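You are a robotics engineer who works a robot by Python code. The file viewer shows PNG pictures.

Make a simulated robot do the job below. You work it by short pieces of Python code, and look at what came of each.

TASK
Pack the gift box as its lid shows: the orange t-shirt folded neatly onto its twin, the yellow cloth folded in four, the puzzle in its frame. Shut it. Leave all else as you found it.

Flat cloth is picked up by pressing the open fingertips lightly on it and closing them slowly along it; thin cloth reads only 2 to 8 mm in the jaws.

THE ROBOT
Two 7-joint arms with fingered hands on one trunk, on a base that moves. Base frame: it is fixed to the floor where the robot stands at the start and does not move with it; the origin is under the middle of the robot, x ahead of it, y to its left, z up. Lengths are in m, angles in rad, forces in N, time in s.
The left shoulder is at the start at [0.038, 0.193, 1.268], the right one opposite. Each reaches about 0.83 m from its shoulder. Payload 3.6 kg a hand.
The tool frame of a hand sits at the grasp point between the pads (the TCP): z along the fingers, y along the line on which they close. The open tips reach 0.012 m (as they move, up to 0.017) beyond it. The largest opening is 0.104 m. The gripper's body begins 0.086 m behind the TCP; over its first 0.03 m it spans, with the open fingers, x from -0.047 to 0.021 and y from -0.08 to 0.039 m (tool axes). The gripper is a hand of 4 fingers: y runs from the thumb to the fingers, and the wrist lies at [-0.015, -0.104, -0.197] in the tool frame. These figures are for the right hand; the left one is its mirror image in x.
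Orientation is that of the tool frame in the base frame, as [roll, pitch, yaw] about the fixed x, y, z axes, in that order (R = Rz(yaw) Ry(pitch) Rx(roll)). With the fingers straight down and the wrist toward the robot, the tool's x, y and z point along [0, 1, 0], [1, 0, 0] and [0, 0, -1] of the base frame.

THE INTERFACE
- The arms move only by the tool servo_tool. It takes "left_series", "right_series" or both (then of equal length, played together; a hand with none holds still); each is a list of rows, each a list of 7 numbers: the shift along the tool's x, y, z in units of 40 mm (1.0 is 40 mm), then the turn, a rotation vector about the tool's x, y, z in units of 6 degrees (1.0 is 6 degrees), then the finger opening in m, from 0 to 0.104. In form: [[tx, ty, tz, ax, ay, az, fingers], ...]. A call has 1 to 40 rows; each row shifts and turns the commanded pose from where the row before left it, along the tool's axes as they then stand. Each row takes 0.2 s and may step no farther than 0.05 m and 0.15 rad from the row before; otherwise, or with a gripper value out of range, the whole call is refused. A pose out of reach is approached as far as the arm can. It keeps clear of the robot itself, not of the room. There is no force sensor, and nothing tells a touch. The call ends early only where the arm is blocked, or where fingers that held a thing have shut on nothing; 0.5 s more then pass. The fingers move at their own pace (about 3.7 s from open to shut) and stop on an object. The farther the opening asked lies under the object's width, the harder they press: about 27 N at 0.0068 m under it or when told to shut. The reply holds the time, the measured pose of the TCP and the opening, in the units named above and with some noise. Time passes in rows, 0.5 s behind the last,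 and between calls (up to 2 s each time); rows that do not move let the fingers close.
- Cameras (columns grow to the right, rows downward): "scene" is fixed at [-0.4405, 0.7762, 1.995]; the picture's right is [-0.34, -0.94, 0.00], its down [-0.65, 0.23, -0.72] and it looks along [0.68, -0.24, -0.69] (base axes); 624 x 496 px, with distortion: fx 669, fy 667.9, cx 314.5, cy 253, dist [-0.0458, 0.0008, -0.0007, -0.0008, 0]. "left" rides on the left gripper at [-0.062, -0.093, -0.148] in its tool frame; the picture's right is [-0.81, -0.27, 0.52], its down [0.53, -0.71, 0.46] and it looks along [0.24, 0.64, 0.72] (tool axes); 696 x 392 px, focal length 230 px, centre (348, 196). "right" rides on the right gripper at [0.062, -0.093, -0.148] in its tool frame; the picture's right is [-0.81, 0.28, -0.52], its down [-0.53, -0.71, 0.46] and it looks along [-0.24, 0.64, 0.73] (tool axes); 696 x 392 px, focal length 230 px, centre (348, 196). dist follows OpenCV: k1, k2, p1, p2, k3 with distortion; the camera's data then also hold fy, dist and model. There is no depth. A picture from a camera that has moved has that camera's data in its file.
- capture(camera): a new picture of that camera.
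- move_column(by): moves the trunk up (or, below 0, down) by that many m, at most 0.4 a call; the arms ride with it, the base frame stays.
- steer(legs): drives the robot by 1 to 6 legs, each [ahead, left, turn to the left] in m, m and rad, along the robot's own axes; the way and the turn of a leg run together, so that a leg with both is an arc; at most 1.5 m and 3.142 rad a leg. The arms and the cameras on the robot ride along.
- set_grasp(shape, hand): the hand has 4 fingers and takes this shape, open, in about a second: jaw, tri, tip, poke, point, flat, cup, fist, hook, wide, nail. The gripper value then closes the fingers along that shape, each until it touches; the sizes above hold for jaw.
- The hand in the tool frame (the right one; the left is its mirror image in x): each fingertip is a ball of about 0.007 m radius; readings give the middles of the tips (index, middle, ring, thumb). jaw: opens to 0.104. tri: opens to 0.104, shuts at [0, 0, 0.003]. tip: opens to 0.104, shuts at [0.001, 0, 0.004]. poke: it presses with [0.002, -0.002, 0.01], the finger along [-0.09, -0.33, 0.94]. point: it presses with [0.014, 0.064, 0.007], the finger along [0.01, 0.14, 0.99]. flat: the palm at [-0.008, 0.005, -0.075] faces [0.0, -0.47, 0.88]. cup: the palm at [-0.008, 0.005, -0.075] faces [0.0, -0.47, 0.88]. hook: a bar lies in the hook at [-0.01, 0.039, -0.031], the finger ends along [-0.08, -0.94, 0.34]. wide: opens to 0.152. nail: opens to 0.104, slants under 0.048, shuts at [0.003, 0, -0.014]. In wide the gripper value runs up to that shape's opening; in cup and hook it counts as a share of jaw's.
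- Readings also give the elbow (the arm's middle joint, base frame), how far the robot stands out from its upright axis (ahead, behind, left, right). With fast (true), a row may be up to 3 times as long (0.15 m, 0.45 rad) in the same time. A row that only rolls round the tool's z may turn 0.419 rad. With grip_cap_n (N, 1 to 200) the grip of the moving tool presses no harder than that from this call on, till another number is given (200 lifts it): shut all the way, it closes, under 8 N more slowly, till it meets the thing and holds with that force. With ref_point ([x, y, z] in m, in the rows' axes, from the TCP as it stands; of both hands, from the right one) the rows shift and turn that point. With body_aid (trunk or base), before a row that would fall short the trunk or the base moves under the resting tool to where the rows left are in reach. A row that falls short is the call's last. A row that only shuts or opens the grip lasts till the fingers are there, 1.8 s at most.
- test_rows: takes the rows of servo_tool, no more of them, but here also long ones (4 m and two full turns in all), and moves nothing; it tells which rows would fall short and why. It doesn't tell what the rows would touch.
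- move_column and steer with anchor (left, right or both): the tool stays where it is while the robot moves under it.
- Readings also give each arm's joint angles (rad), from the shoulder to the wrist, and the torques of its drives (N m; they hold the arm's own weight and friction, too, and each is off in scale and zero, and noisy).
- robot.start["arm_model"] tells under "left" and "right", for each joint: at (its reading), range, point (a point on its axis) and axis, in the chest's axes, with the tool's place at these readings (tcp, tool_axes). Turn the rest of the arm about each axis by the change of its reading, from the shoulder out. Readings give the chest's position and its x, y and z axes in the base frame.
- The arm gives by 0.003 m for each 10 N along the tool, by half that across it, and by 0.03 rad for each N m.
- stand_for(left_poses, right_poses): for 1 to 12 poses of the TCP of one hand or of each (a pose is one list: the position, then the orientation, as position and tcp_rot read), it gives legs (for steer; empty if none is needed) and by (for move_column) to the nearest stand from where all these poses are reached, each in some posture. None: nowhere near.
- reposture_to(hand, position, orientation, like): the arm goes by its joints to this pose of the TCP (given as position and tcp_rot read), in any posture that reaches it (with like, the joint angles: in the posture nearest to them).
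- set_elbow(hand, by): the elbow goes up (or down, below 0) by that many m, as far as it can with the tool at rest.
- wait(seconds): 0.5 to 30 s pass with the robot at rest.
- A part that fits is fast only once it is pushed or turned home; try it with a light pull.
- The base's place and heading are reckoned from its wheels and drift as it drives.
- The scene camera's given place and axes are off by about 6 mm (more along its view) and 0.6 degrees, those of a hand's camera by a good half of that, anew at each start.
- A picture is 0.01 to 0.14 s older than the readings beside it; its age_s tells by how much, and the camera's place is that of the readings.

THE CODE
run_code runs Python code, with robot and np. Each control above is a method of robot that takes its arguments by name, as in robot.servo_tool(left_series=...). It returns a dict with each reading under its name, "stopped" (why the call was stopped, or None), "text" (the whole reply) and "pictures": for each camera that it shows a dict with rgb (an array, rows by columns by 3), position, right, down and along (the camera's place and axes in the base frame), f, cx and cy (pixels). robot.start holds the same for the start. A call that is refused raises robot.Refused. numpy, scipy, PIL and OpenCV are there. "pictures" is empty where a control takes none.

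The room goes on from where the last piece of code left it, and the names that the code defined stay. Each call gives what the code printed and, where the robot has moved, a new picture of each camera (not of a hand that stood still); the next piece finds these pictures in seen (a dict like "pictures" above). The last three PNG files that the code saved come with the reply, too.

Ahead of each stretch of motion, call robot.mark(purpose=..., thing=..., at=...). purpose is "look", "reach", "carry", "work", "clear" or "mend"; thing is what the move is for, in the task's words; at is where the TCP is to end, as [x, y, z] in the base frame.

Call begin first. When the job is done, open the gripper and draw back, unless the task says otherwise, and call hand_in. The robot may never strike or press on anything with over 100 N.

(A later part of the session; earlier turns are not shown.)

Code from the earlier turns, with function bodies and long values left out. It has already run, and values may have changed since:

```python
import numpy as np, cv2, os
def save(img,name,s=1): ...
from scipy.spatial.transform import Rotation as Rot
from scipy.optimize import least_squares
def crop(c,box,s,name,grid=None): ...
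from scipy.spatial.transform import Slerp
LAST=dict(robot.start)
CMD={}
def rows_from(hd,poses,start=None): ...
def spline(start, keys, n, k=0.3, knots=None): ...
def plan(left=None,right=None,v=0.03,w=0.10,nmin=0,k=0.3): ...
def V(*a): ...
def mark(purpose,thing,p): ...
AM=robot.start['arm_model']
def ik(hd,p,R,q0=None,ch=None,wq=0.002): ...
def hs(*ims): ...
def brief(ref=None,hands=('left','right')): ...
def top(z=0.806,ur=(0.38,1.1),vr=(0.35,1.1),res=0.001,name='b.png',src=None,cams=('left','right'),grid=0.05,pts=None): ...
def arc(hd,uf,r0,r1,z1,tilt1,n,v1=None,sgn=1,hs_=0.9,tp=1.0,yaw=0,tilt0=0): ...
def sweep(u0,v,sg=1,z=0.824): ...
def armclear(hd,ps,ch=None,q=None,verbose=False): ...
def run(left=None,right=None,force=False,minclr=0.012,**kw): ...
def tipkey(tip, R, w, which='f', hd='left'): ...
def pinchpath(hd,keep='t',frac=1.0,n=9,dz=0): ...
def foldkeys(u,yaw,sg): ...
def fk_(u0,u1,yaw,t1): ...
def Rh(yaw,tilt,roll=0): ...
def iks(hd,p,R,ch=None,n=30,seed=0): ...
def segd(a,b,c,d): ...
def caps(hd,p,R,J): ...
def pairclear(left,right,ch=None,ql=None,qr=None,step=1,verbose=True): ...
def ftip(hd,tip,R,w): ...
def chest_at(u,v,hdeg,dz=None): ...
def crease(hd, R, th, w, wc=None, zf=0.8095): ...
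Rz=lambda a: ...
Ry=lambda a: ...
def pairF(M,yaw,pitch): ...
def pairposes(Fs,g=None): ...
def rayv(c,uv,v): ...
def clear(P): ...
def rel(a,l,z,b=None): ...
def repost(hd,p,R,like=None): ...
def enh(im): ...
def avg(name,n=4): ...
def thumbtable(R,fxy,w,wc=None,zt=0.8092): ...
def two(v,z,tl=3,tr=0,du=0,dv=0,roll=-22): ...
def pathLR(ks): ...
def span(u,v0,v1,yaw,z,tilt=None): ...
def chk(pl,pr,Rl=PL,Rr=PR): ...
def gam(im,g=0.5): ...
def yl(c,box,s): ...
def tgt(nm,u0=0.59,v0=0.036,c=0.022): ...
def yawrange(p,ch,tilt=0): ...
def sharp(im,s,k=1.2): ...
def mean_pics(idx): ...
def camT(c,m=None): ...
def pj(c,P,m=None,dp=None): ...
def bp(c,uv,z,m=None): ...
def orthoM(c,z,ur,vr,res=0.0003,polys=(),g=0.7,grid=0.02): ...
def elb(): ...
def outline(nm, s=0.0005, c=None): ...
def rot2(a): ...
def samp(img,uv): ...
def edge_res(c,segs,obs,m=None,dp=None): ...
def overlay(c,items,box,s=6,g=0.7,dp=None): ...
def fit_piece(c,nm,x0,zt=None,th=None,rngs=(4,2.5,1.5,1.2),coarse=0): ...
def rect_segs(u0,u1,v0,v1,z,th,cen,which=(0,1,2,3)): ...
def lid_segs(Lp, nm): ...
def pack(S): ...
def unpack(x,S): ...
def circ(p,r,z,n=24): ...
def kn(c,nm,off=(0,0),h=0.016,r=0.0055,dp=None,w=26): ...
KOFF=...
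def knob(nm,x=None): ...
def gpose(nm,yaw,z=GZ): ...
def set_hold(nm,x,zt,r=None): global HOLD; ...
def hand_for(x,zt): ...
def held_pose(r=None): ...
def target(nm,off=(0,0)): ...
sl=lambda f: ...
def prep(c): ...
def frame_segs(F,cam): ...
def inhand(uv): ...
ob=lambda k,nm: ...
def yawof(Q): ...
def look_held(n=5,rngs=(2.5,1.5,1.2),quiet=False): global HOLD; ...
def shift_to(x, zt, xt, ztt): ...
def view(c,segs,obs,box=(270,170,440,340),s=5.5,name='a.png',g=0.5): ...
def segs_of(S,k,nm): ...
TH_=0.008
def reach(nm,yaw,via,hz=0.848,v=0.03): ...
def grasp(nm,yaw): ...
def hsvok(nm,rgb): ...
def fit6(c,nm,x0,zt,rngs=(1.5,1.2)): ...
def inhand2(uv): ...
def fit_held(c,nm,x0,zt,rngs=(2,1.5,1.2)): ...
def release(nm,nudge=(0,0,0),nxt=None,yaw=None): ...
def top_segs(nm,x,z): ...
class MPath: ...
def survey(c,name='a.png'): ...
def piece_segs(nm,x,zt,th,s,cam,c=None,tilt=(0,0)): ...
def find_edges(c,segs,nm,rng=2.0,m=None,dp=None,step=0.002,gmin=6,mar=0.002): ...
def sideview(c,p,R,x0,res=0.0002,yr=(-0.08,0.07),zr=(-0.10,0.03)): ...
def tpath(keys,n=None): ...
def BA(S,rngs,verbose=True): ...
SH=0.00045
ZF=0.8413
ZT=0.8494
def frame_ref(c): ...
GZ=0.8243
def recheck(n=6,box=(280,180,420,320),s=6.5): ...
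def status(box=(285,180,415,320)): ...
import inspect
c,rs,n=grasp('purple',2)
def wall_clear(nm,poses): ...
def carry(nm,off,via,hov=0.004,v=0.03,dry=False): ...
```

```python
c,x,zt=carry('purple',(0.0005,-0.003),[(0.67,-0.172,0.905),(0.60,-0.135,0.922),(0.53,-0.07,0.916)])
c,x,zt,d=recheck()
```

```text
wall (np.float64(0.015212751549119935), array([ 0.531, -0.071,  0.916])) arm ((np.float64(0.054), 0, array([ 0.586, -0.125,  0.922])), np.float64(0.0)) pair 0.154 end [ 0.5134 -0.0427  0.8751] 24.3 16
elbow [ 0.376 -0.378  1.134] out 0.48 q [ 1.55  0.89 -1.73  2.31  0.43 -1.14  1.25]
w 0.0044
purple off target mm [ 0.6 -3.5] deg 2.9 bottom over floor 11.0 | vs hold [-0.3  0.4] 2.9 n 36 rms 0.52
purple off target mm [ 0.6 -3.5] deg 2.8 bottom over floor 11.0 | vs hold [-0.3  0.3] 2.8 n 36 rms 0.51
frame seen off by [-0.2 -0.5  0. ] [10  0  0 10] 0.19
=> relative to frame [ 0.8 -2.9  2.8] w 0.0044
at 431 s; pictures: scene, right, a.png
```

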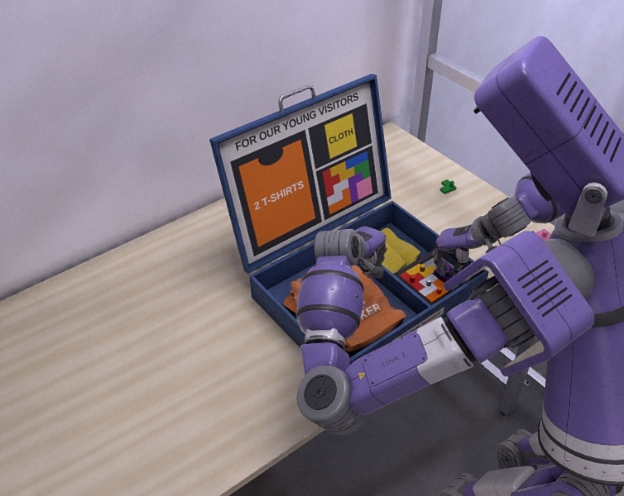

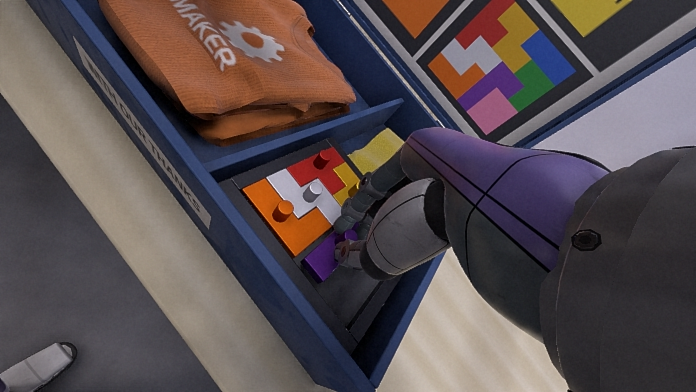

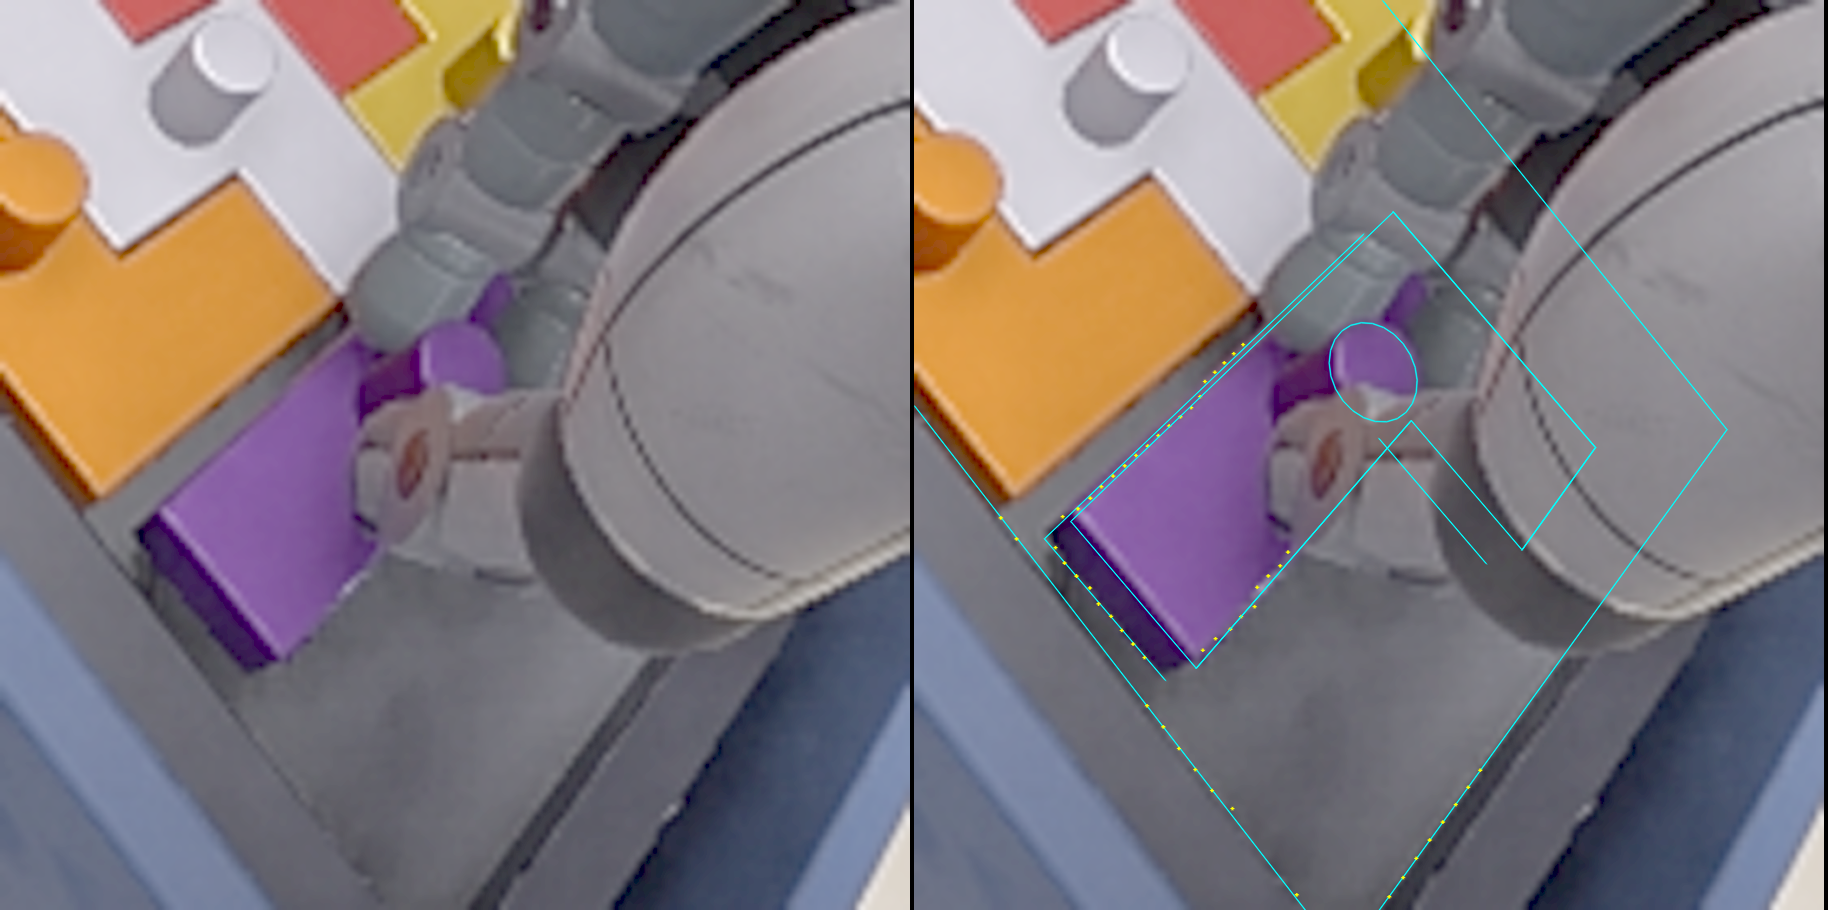

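```python
c=avg('right',10); cam=camT(c)[0]; print(cam)
import inspect
box=(292,220,362,292)
it=[(top_segs('purple',x,zt),None),(top_segs('purple',x,zt-TH_),None),(circ(knob('purple',x),0.006,zt+0.016),None)]
save(hs(gam(crop(c,box,13,None),0.6),overlay(c,it,np.array(box),13,0.6)),'a.png')
```

```text
[ 0.4068 -0.0255  1.0163]
at 431 s; pictures: a.png
```

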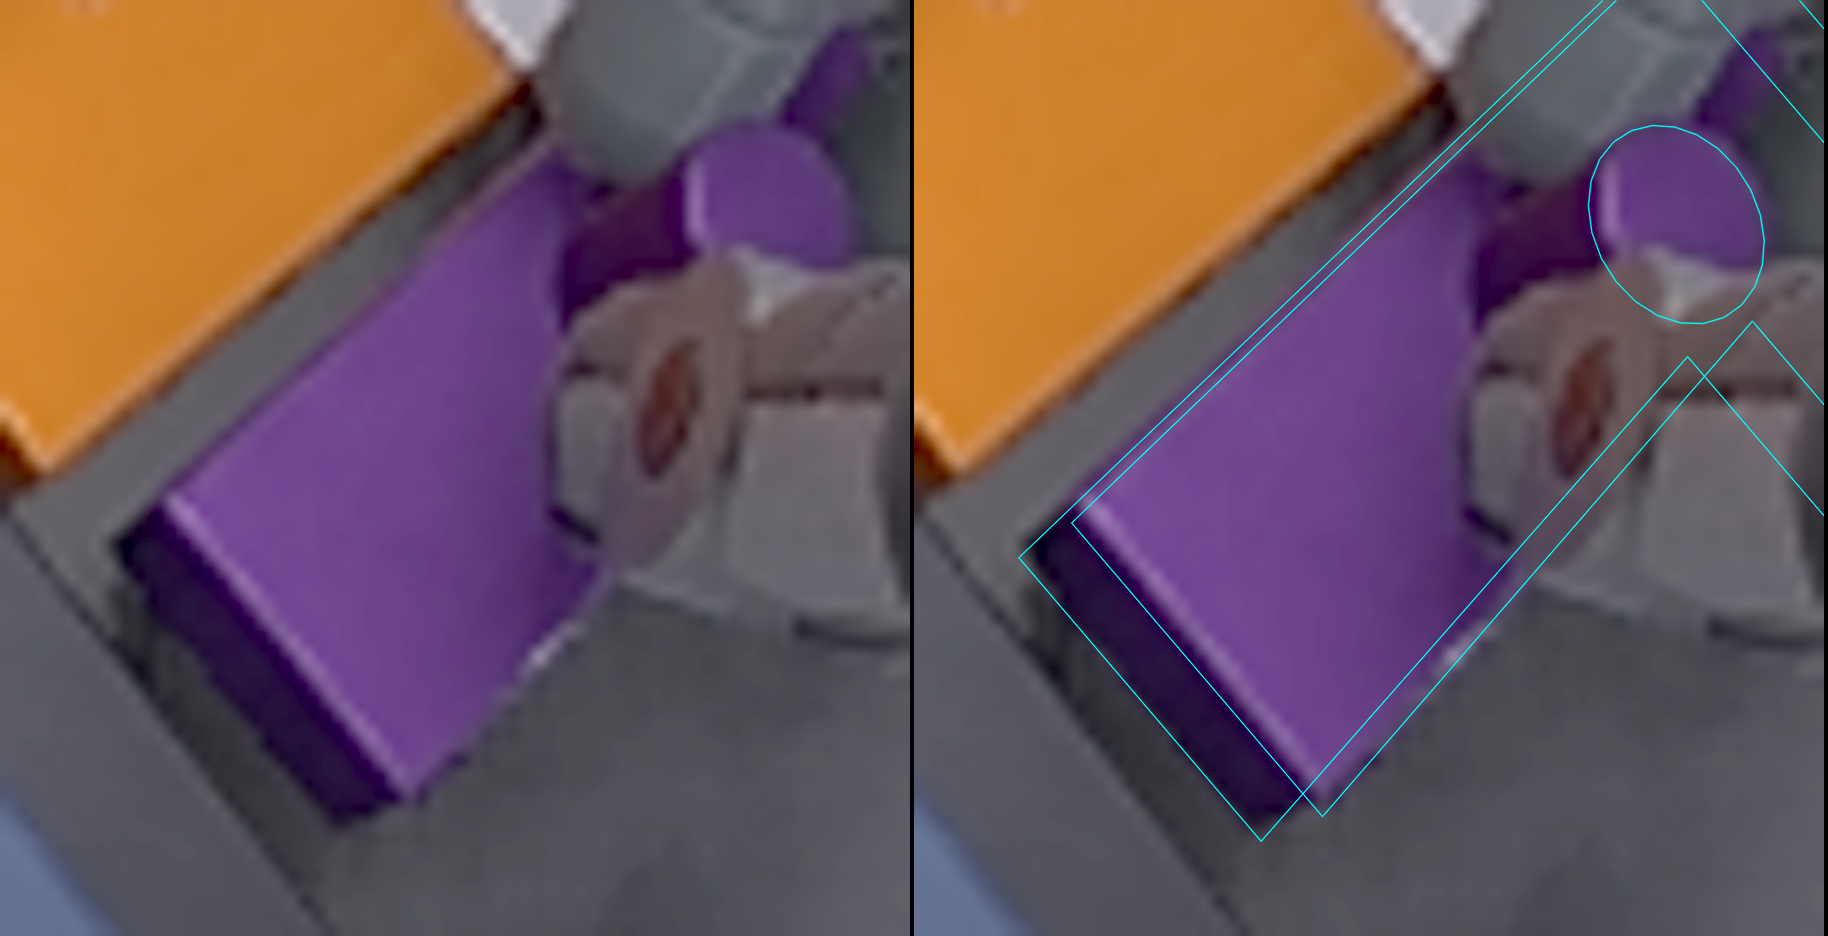

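```python
def px(p,box=(292,220),s=13): return np.array(box)+np.array(p)/s-0.5
O=outline('purple',SH); print(O.round(4))
def W3(y,L):
    Q=Rot.from_rotvec([y[4],y[5],0]).as_matrix()@Rot.from_euler('z',y[2]).as_matrix(); k=np.r_[KOFF['purple'],0.008]
    k0=np.r_[y[:2]+rot2(y[2])@np.array(KOFF['purple']),y[3]+0.008]
    return k0+(np.atleast_2d(L)-k)@Q.T
um=O[:,0].min(); e=O[np.isclose(O[:,0],um,atol=1e-4)]; vl,vr=e[:,1].max(),e[:,1].min()
# check pixel convention against overlay: model corners
print((pj(c,W3(np.r_[x,zt,0,0],[[um,vl,0],[um,vr,0],[um,vl,-TH_],[um,vr,-TH_]]))-np.array([292,220])+0.5)*13)
pts=[([um,vl,0],(166,497)),([um,vr,0],(410,802)),([um,vl,-TH_],(112,545)),([um,vr,-TH_],(341,830))]
lines=[(([um,vl,-TH_],[um+0.05,vl,-TH_]),[(250,418),(400,278),(540,150)]),(([um,vr,0],[um+0.05,vr,0]),[(470,738),(600,590)])]
kn=[(690,190),(720,135),(760,122),(810,140),(843,195),(851,240)]
def res(y,wt=1):
    r=[(pj(c,W3(y,L))[0]-px(p)) for L,p in pts]
    for (A,Bq),ps in lines:
        a,b=pj(c,W3(y,[A,Bq])); t=(b-a)/np.linalg.norm(b-a); r.append(np.array([np.cross(t,px(p)-a) for p in ps]))
    th=np.linspace(0,2*np.pi,720); K=pj(c,W3(y,np.c_[KOFF['purple'][0]+0.0058*np.cos(th),KOFF['purple'][1]+0.0058*np.sin(th),np.full(720,0.016)]))
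    r.append(np.array([np.linalg.norm(K-px(p),axis=1).min() for p in kn]))
    return np.r_[np.concatenate(r),(y[3]-zt)*600*wt,y[4:]*15*wt]
for wt in (100,1,0.3):
    s_=least_squares(res,np.r_[x,zt,0,0],args=(wt,),x_scale=[.001,.001,.03,.001,.03,.03]); y=s_.x
    print(wt,((y[:3]-target('purple'))*[1000,1000,57.3]).round(1),'dz',((y[3]-zt)*1000).round(1),'tilt',np.degrees(y[4:]).round(1),s_.fun[:-3].std().round(2),s_.fun.round(1))
print(fit6(c,'purple',x,zt)[0])
```

```text
[[ 0.027   0.0161]
 [-0.038   0.0161]
 [-0.038  -0.005 ]
 [ 0.0059 -0.005 ]
 [ 0.0059 -0.027 ]
 [ 0.027  -0.027 ]]
[[157.5993 522.9298]
 [408.5296 816.6161]
 [104.8863 557.6638]
 [347.0978 841.2326]]
100 [ 1.3 -3.8  1.6] dz -0.0 tilt [-0.  0.] 0.24 [-0.2  0.6 -0.1  0.1 -0.1 -0.4  0.5 -0.2  0.3  0.1  0.   0.2 -0.1  0.2  0.1  0.2  0.3  0.3  0.4 -0.  -0.   0. ]
1 [ 1.2 -3.8  1.4] dz -0.1 tilt [-0.2  1.2] 0.21 [-0.1  0.4 -0.   0.  -0.2 -0.4  0.4 -0.   0.3  0.  -0.1  0.1 -0.1  0.2  0.2  0.1  0.4  0.2  0.4 -0.1 -0.1  0.3]
0.3 [ 1.3 -3.8  1.2] dz -0.4 tilt [-0.3  2.4] 0.2 [-0.   0.3  0.1 -0.  -0.2 -0.4  0.4  0.1  0.3  0.  -0.1  0.1 -0.1  0.1  0.2  0.2  0.4  0.1  0.3 -0.1 -0.   0.2]
[ 0.5192 -0.0484  0.063   0.8598  0.0156  0.0412]
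at 431 s; pictures: none, as the robot has not moved
```

```python
x=target('purple')+np.array([0.0011,-0.0037,np.radians(1.8)]); set_hold('purple',x,zt)
xt=target('purple',(0.0005+d[0],-0.0025+d[1]))
k1=shift_to(x,zt,xt,ZT+TH_+0.0015); k2=shift_to(x,zt,xt,ZF+TH_+0.004)
mark('carry','purple puzzle piece',k2[0]-V(0,0,0.0035))
run(right=[k1,k1]+spline(k1,[k2],3),minclr=0.0); print(LAST['right_width']); c=status()
```

```text
0.0044
kin off [ 0.9 -2.6  0.3] bottom 4.7
at 432 s; pictures: scene, right, a.png
```

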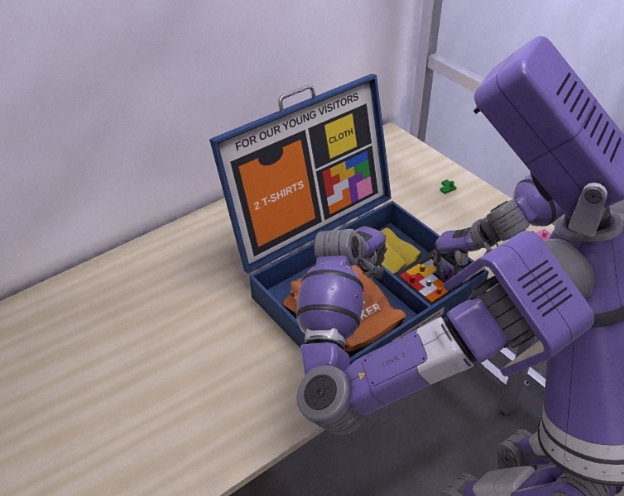

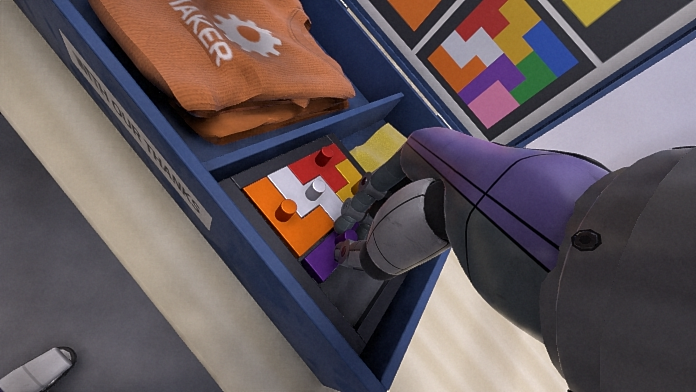

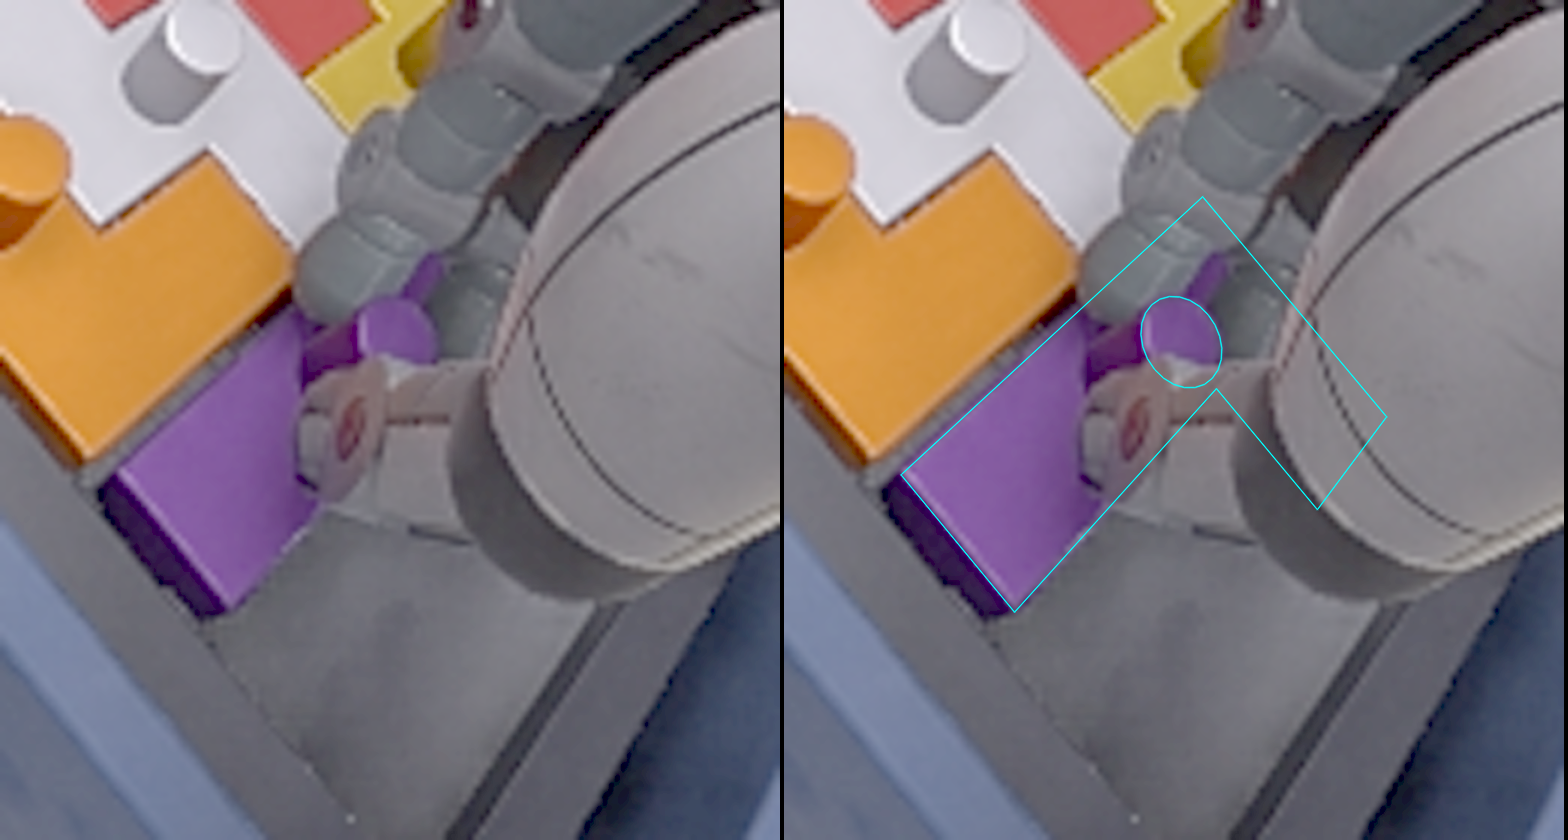

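```python
p,R,w=CMD['right']; k3=(p+V(-0.0004,0.0003,-0.0038),R,0); k4=(p+V(-0.0005,0.0036,-0.004),R,0)
run(right=spline(CMD['right'],[k3],2)+spline(k3,[k4],3),minclr=0.0); print(LAST['right_width']); c=status()
```

```text
0.0044
kin off [0.  0.7 0.3] bottom 1.0
at 433 s; pictures: scene, right, a.png
```

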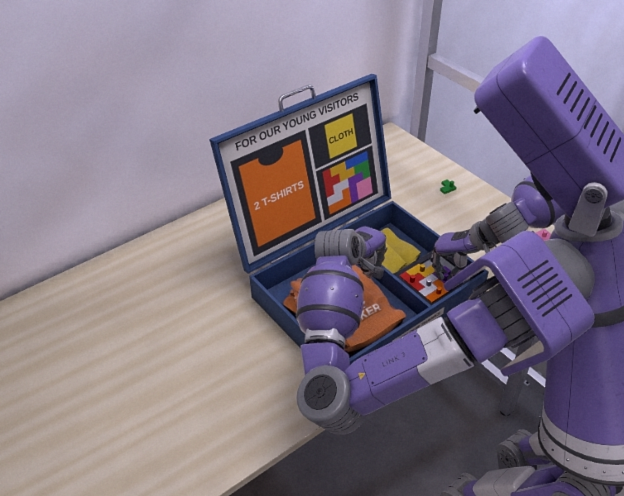

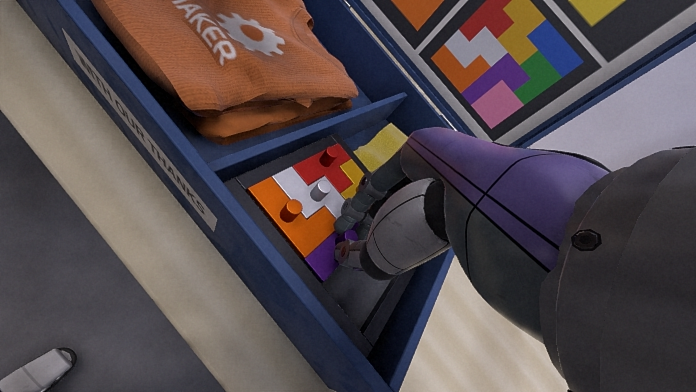

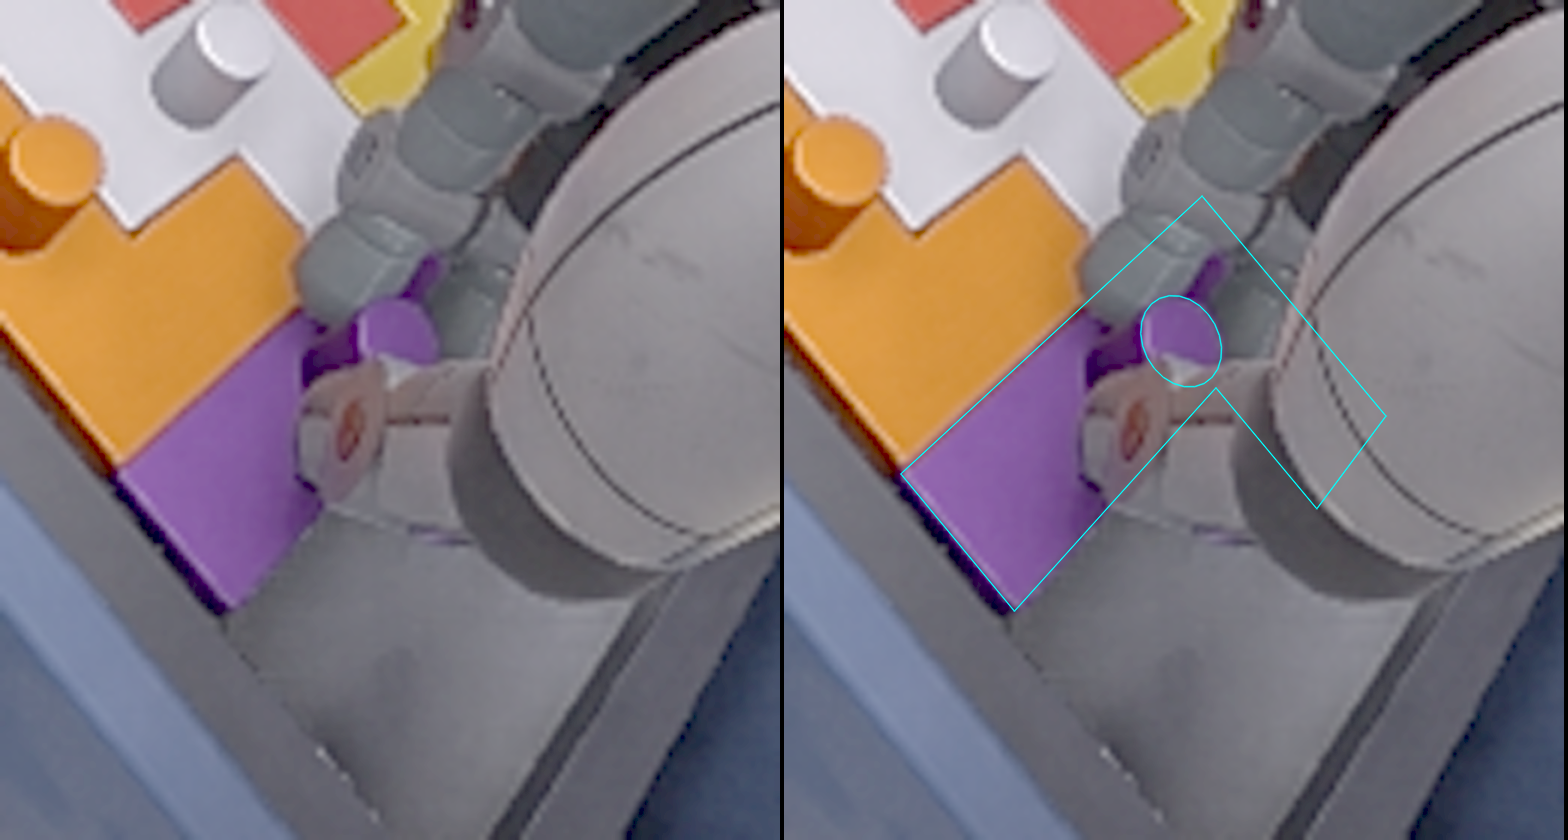

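```python
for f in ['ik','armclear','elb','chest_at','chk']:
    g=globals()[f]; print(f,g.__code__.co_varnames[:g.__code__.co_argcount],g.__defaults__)
for yaw in (-70,-60,-50,-40,-25,30,45,55):
    p,R=gpose('green',yaw,GZ); ph,_=gpose('green',yaw,0.85)
    print(yaw,tpath([(V(0.55,-0.09,0.915),Rh(20+(yaw-20)*0.2,0,0),0.026),(V(0.68,-0.22,0.915),Rh(20+(yaw-20)*0.7,0,0),0.026),(ph,R,0.026),(p,R,0.026)]))
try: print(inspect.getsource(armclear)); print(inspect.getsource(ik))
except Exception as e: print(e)
```

```text
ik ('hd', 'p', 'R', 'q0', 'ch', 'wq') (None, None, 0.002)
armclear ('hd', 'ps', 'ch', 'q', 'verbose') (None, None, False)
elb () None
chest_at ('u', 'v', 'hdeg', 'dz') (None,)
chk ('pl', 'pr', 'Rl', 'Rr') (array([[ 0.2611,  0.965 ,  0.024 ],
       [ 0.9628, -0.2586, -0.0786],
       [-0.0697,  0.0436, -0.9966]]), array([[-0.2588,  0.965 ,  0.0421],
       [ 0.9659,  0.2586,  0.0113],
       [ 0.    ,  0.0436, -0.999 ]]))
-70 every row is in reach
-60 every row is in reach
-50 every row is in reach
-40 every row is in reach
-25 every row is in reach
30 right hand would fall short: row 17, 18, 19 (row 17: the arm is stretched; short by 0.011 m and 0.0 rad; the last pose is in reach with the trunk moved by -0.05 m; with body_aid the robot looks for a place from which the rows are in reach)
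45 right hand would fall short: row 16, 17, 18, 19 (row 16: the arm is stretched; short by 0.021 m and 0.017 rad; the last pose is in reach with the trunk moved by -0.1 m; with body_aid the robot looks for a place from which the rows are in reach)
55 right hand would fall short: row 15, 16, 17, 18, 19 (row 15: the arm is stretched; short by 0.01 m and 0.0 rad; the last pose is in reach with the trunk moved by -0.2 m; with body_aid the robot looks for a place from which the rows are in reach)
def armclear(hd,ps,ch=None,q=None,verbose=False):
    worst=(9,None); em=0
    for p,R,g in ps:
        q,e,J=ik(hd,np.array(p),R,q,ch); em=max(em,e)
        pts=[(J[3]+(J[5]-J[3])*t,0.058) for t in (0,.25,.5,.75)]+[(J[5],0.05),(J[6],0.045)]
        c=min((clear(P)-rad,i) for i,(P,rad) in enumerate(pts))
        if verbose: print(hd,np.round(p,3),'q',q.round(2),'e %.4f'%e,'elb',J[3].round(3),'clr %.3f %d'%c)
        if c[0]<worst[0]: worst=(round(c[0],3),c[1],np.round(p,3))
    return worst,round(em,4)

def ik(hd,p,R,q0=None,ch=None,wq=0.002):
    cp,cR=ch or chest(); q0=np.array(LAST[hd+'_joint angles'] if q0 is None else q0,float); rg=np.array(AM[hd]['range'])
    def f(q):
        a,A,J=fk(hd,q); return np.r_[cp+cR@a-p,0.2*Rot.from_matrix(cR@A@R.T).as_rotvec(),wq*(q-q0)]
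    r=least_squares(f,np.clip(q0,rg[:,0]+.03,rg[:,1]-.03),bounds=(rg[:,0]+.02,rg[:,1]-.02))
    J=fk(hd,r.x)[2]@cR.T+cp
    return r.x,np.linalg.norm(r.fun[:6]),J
at 433 s; pictures: scene
```

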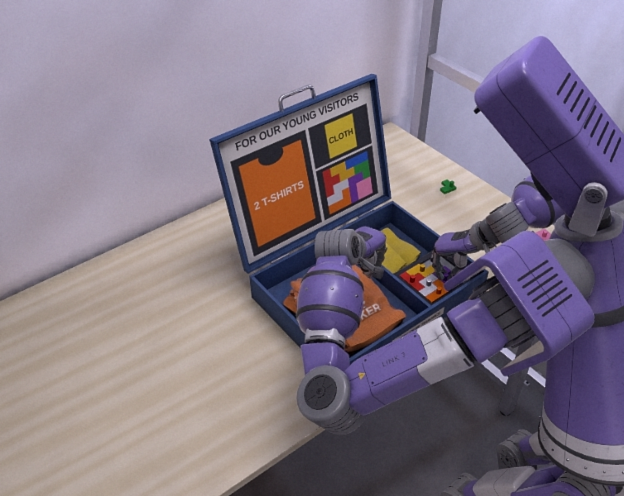

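```python
c,_=release('purple',(0.0003,0.0003,-0.0005),(0.555,-0.095,0.915),8)
```

```text
red [0.2 0.4 0.3] 77 0.29
   yellow [ 1.2  1.2 -0.1] 96 0.46
   white [1.1 0.7 0.2] 94 0.07
   orange [1.6 0.7 0.3] 99 0.32
   purple [0.5 1.5 0. ] 86 0.28
at 437 s; pictures: scene, right, a.png
```

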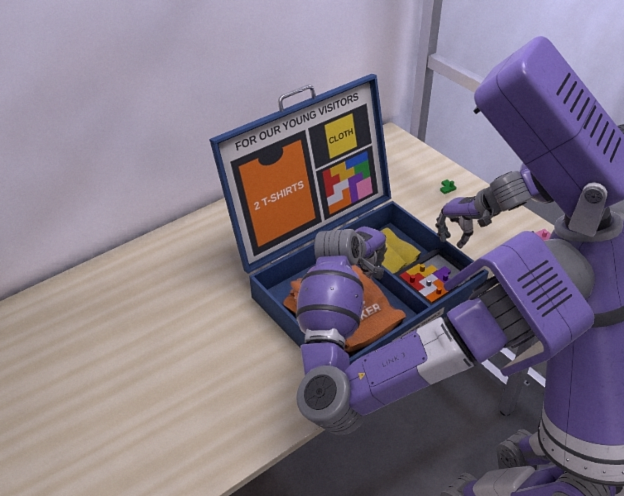

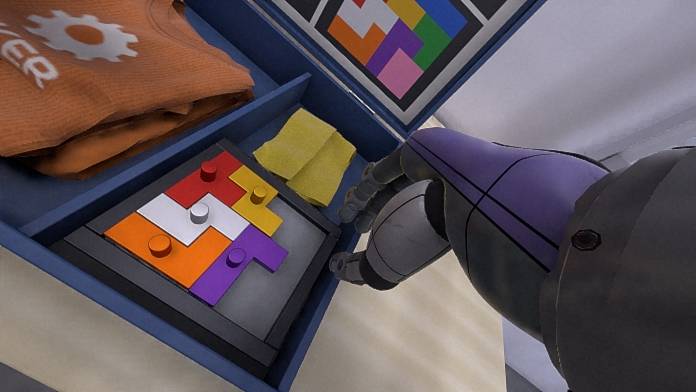

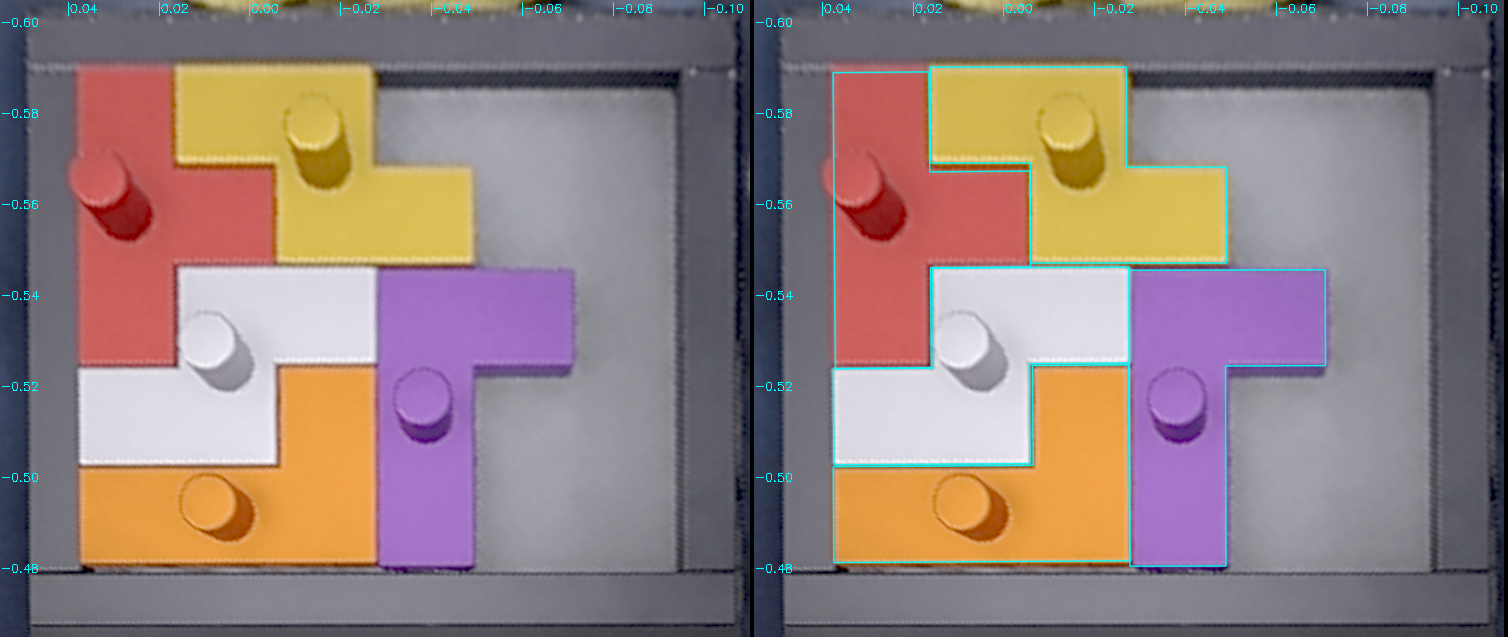

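```python
def dry_reach(nm,yaw,via,hz=0.848,v=0.035):
    p,R=gpose(nm,yaw,hz); R0=CMD['right'][1]; sl=lambda f:Slerp([0,1],Rot.from_matrix([R0,R]))(f).as_matrix()
    pts=[CMD['right'][0]]+[V(*q) for q in via]+[p]; d=np.r_[0,np.cumsum(np.linalg.norm(np.diff(pts,axis=0),axis=1))]
    ks=[(q,sl(min(1,f/d[-1]*1.15)),0.026) for q,f in zip(pts[1:],d[1:])]
    P=plan(right=ks,v=v); print(armclear('right',P['right'][::2]+P['right'][-1:],verbose=True)); print(robot.test_rows(right_series=rows_from('right',P['right']))['text'].split('\n')[0]); return P
P=dry_reach('green',-68,[(0.63,-0.19,0.915),(0.75,-0.31,0.885)])
print(np.array(AM['right']['range']).round(2))
```

```text
right [ 0.558 -0.099  0.915] q [ 1.61  0.98 -1.61  2.3   0.57 -1.26  1.36] e 0.0000 elb [ 0.363 -0.397  1.157] clr 0.070 0
right [ 0.571 -0.117  0.915] q [ 1.61  1.   -1.6   2.26  0.58 -1.28  1.39] e 0.0000 elb [ 0.36  -0.4    1.158] clr 0.067 0
right [ 0.595 -0.148  0.915] q [ 1.62  1.01 -1.58  2.18  0.6  -1.32  1.46] e 0.0000 elb [ 0.358 -0.402  1.161] clr 0.065 0
right [ 0.624 -0.183  0.915] q [ 1.62  1.   -1.55  2.06  0.63 -1.36  1.53] e 0.0000 elb [ 0.362 -0.4    1.162] clr 0.067 0
right [ 0.655 -0.217  0.913] q [ 1.63  0.96 -1.52  1.9   0.66 -1.4   1.6 ] e 0.0000 elb [ 0.371 -0.392  1.161] clr 0.075 0
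right [ 0.687 -0.248  0.907] q [ 1.63  0.89 -1.5   1.71  0.69 -1.43  1.66] e 0.0000 elb [ 0.386 -0.378  1.157] clr 0.089 0
right [ 0.72  -0.28   0.897] q [ 1.63  0.8  -1.48  1.45  0.71 -1.44  1.7 ] e 0.0000 elb [ 0.406 -0.356  1.151] clr 0.111 0
right [ 0.753 -0.313  0.883] q [ 1.64  0.67 -1.47  1.12  0.73 -1.41  1.69] e 0.0000 elb [ 0.428 -0.325  1.144] clr 0.128 4
right [ 0.776 -0.339  0.861] q [ 1.62  0.55 -1.46  0.81  0.74 -1.28  1.61] e 0.0000 elb [ 0.445 -0.292  1.135] clr 0.120 4
right [ 0.787 -0.351  0.848] q [ 1.62  0.44 -1.45  0.56  0.75 -1.18  1.53] e 0.0000 elb [ 0.457 -0.262  1.129] clr 0.118 4
right [ 0.787 -0.351  0.848] q [ 1.62  0.44 -1.45  0.56  0.75 -1.18  1.53] e 0.0000 elb [ 0.457 -0.262  1.129] clr 0.118 4
((np.float64(0.065), 0, array([ 0.595, -0.148,  0.915])), np.float64(0.0))
every row is in reach
[[-1.15  2.97]
 [-0.4   2.57]
 [-2.57  2.57]
 [ 0.03  2.51]
 [-2.86  2.86]
 [-2.01  2.01]
 [-3.    3.  ]]
at 437 s; pictures: scene
```

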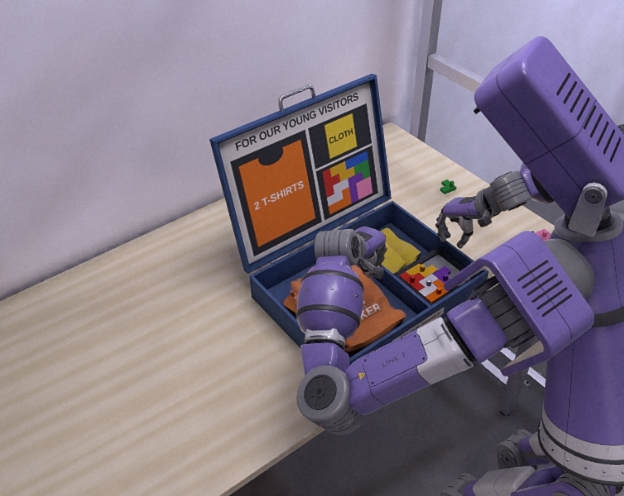

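```python
c=reach('green',-62,[(0.63,-0.19,0.915),(0.75,-0.31,0.885)],v=0.035)
```

```text
arm ((np.float64(0.064), 0, array([ 0.599, -0.153,  0.915])), np.float64(0.0))
elbow [ 0.449 -0.281  1.129] out 0.45 q [ 1.61  0.51 -1.46  0.66  0.76 -1.14  1.48]
green [ 0.7961 -0.3448] -97.9 63 0.28
at 441 s; pictures: scene, right, a.png
```

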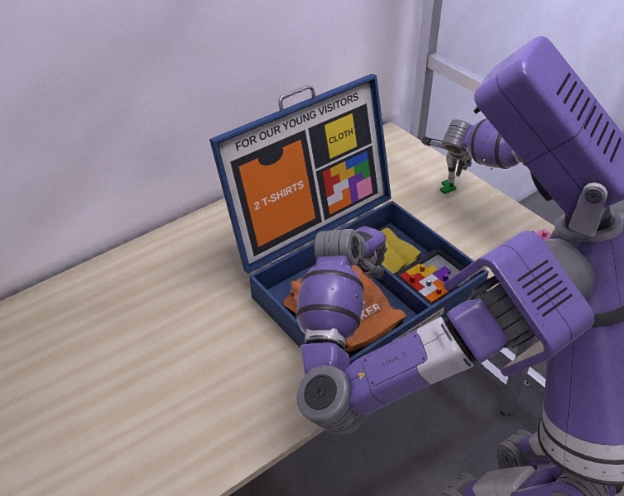

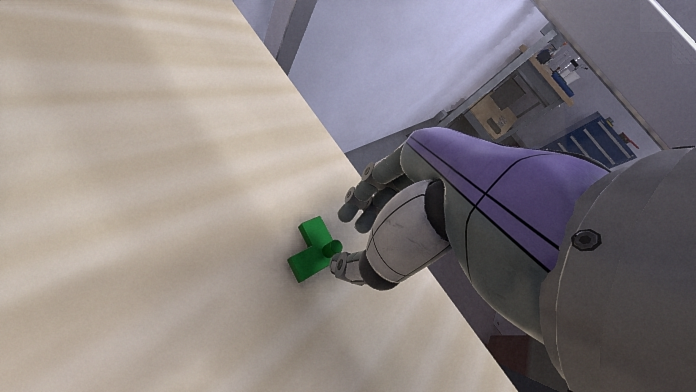

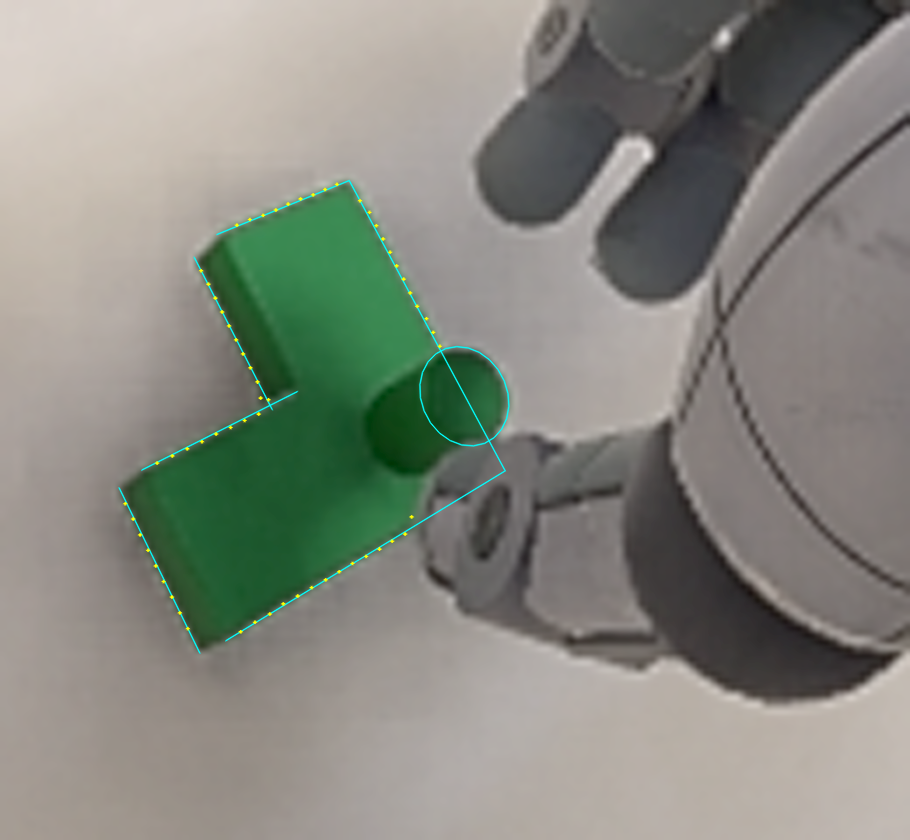

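```python
c,rs,n=grasp('green',-62); print(rs,n); elb()
P=carry('green',(0.001,0.0),[(0.74,-0.30,0.89),(0.64,-0.19,0.922),(0.57,-0.105,0.918)],dry=True)
```

```text
gripped w 0.0033 moved [ 1.1 -1.6  4.7] 50 0.14 [[0.0094, 0.0088, 0.004], [-0.0092, 0.0082, 0.004], [-0.0246, -0.0063, -0.0607], [0.0, -0.009, 0.003]]
0.14169795316009534 50
elbow [ 0.453 -0.26   1.118] out 0.44 q [ 1.58  0.44 -1.45  0.52  0.75 -1.07  1.45]
wall (np.float64(0.010248826424947502), array([ 0.559, -0.092,  0.907])) arm ((np.float64(0.052), 0, array([ 0.619, -0.165,  0.922])), np.float64(0.0)) pair 0.191 end [ 0.5559 -0.0851  0.8753] 31.3 23
every row is in reach
at 444 s; pictures: scene, right, b.png
```

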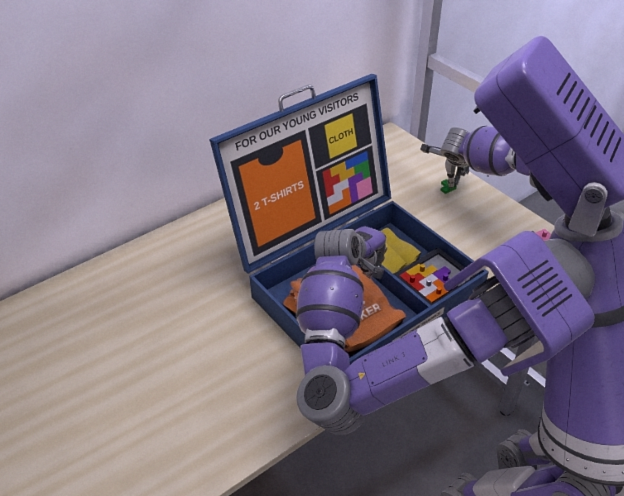

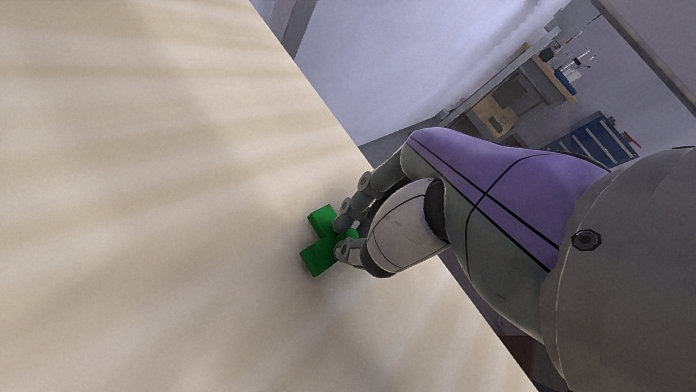

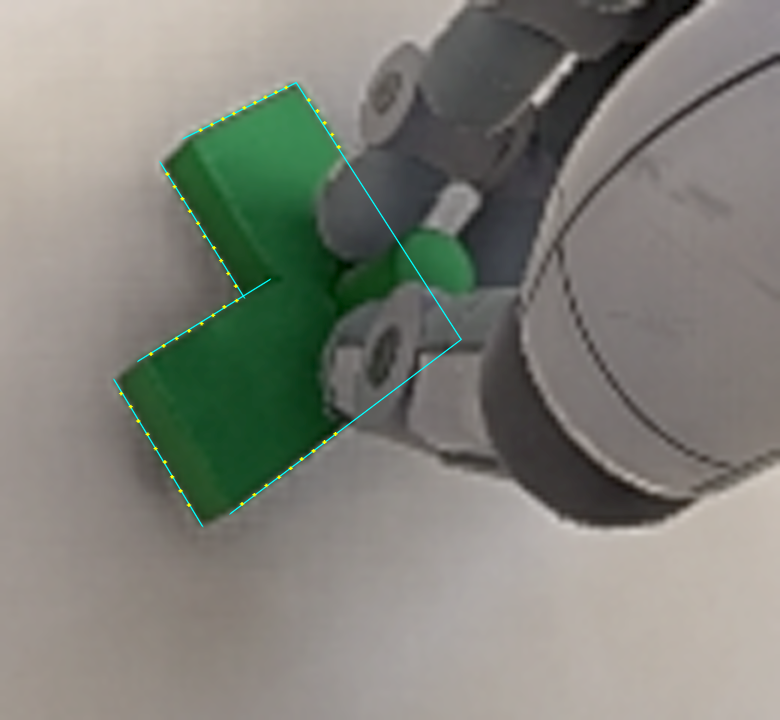

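```python
c,x,zt=carry('green',(0.0025,0.0004),[(0.74,-0.30,0.89),(0.64,-0.19,0.923),(0.57,-0.10,0.92)])
c,x,zt,d=recheck()
```

```text
wall (np.float64(0.012073737209598659), array([ 0.56 , -0.091,  0.908])) arm ((np.float64(0.053), 0, array([ 0.619, -0.163,  0.923])), np.float64(0.0)) pair 0.19 end [ 0.5574 -0.0847  0.8753] 31.3 23
elbow [ 0.353 -0.402  1.15 ] out 0.5 q [ 1.57  1.01 -1.67  2.16  0.64 -0.87  0.91]
w 0.0028
green off target mm [ 0.9 -0.3] deg 3.0 bottom over floor 10.7 | vs hold [-1.5 -0. ] 3.2 n 26 rms 0.29
green off target mm [ 2.2 -0.3] deg -5.3 bottom over floor 10.7 | vs hold [-0.2 -0.1] -5.1 n 9 rms 0.49
frame seen off by [-0.1 -0.6 -0. ] [17  9  0 14] 0.1
=> relative to frame [ 2.3  0.2 -5.3] w 0.0028
at 449 s; pictures: scene, right, a.png
```

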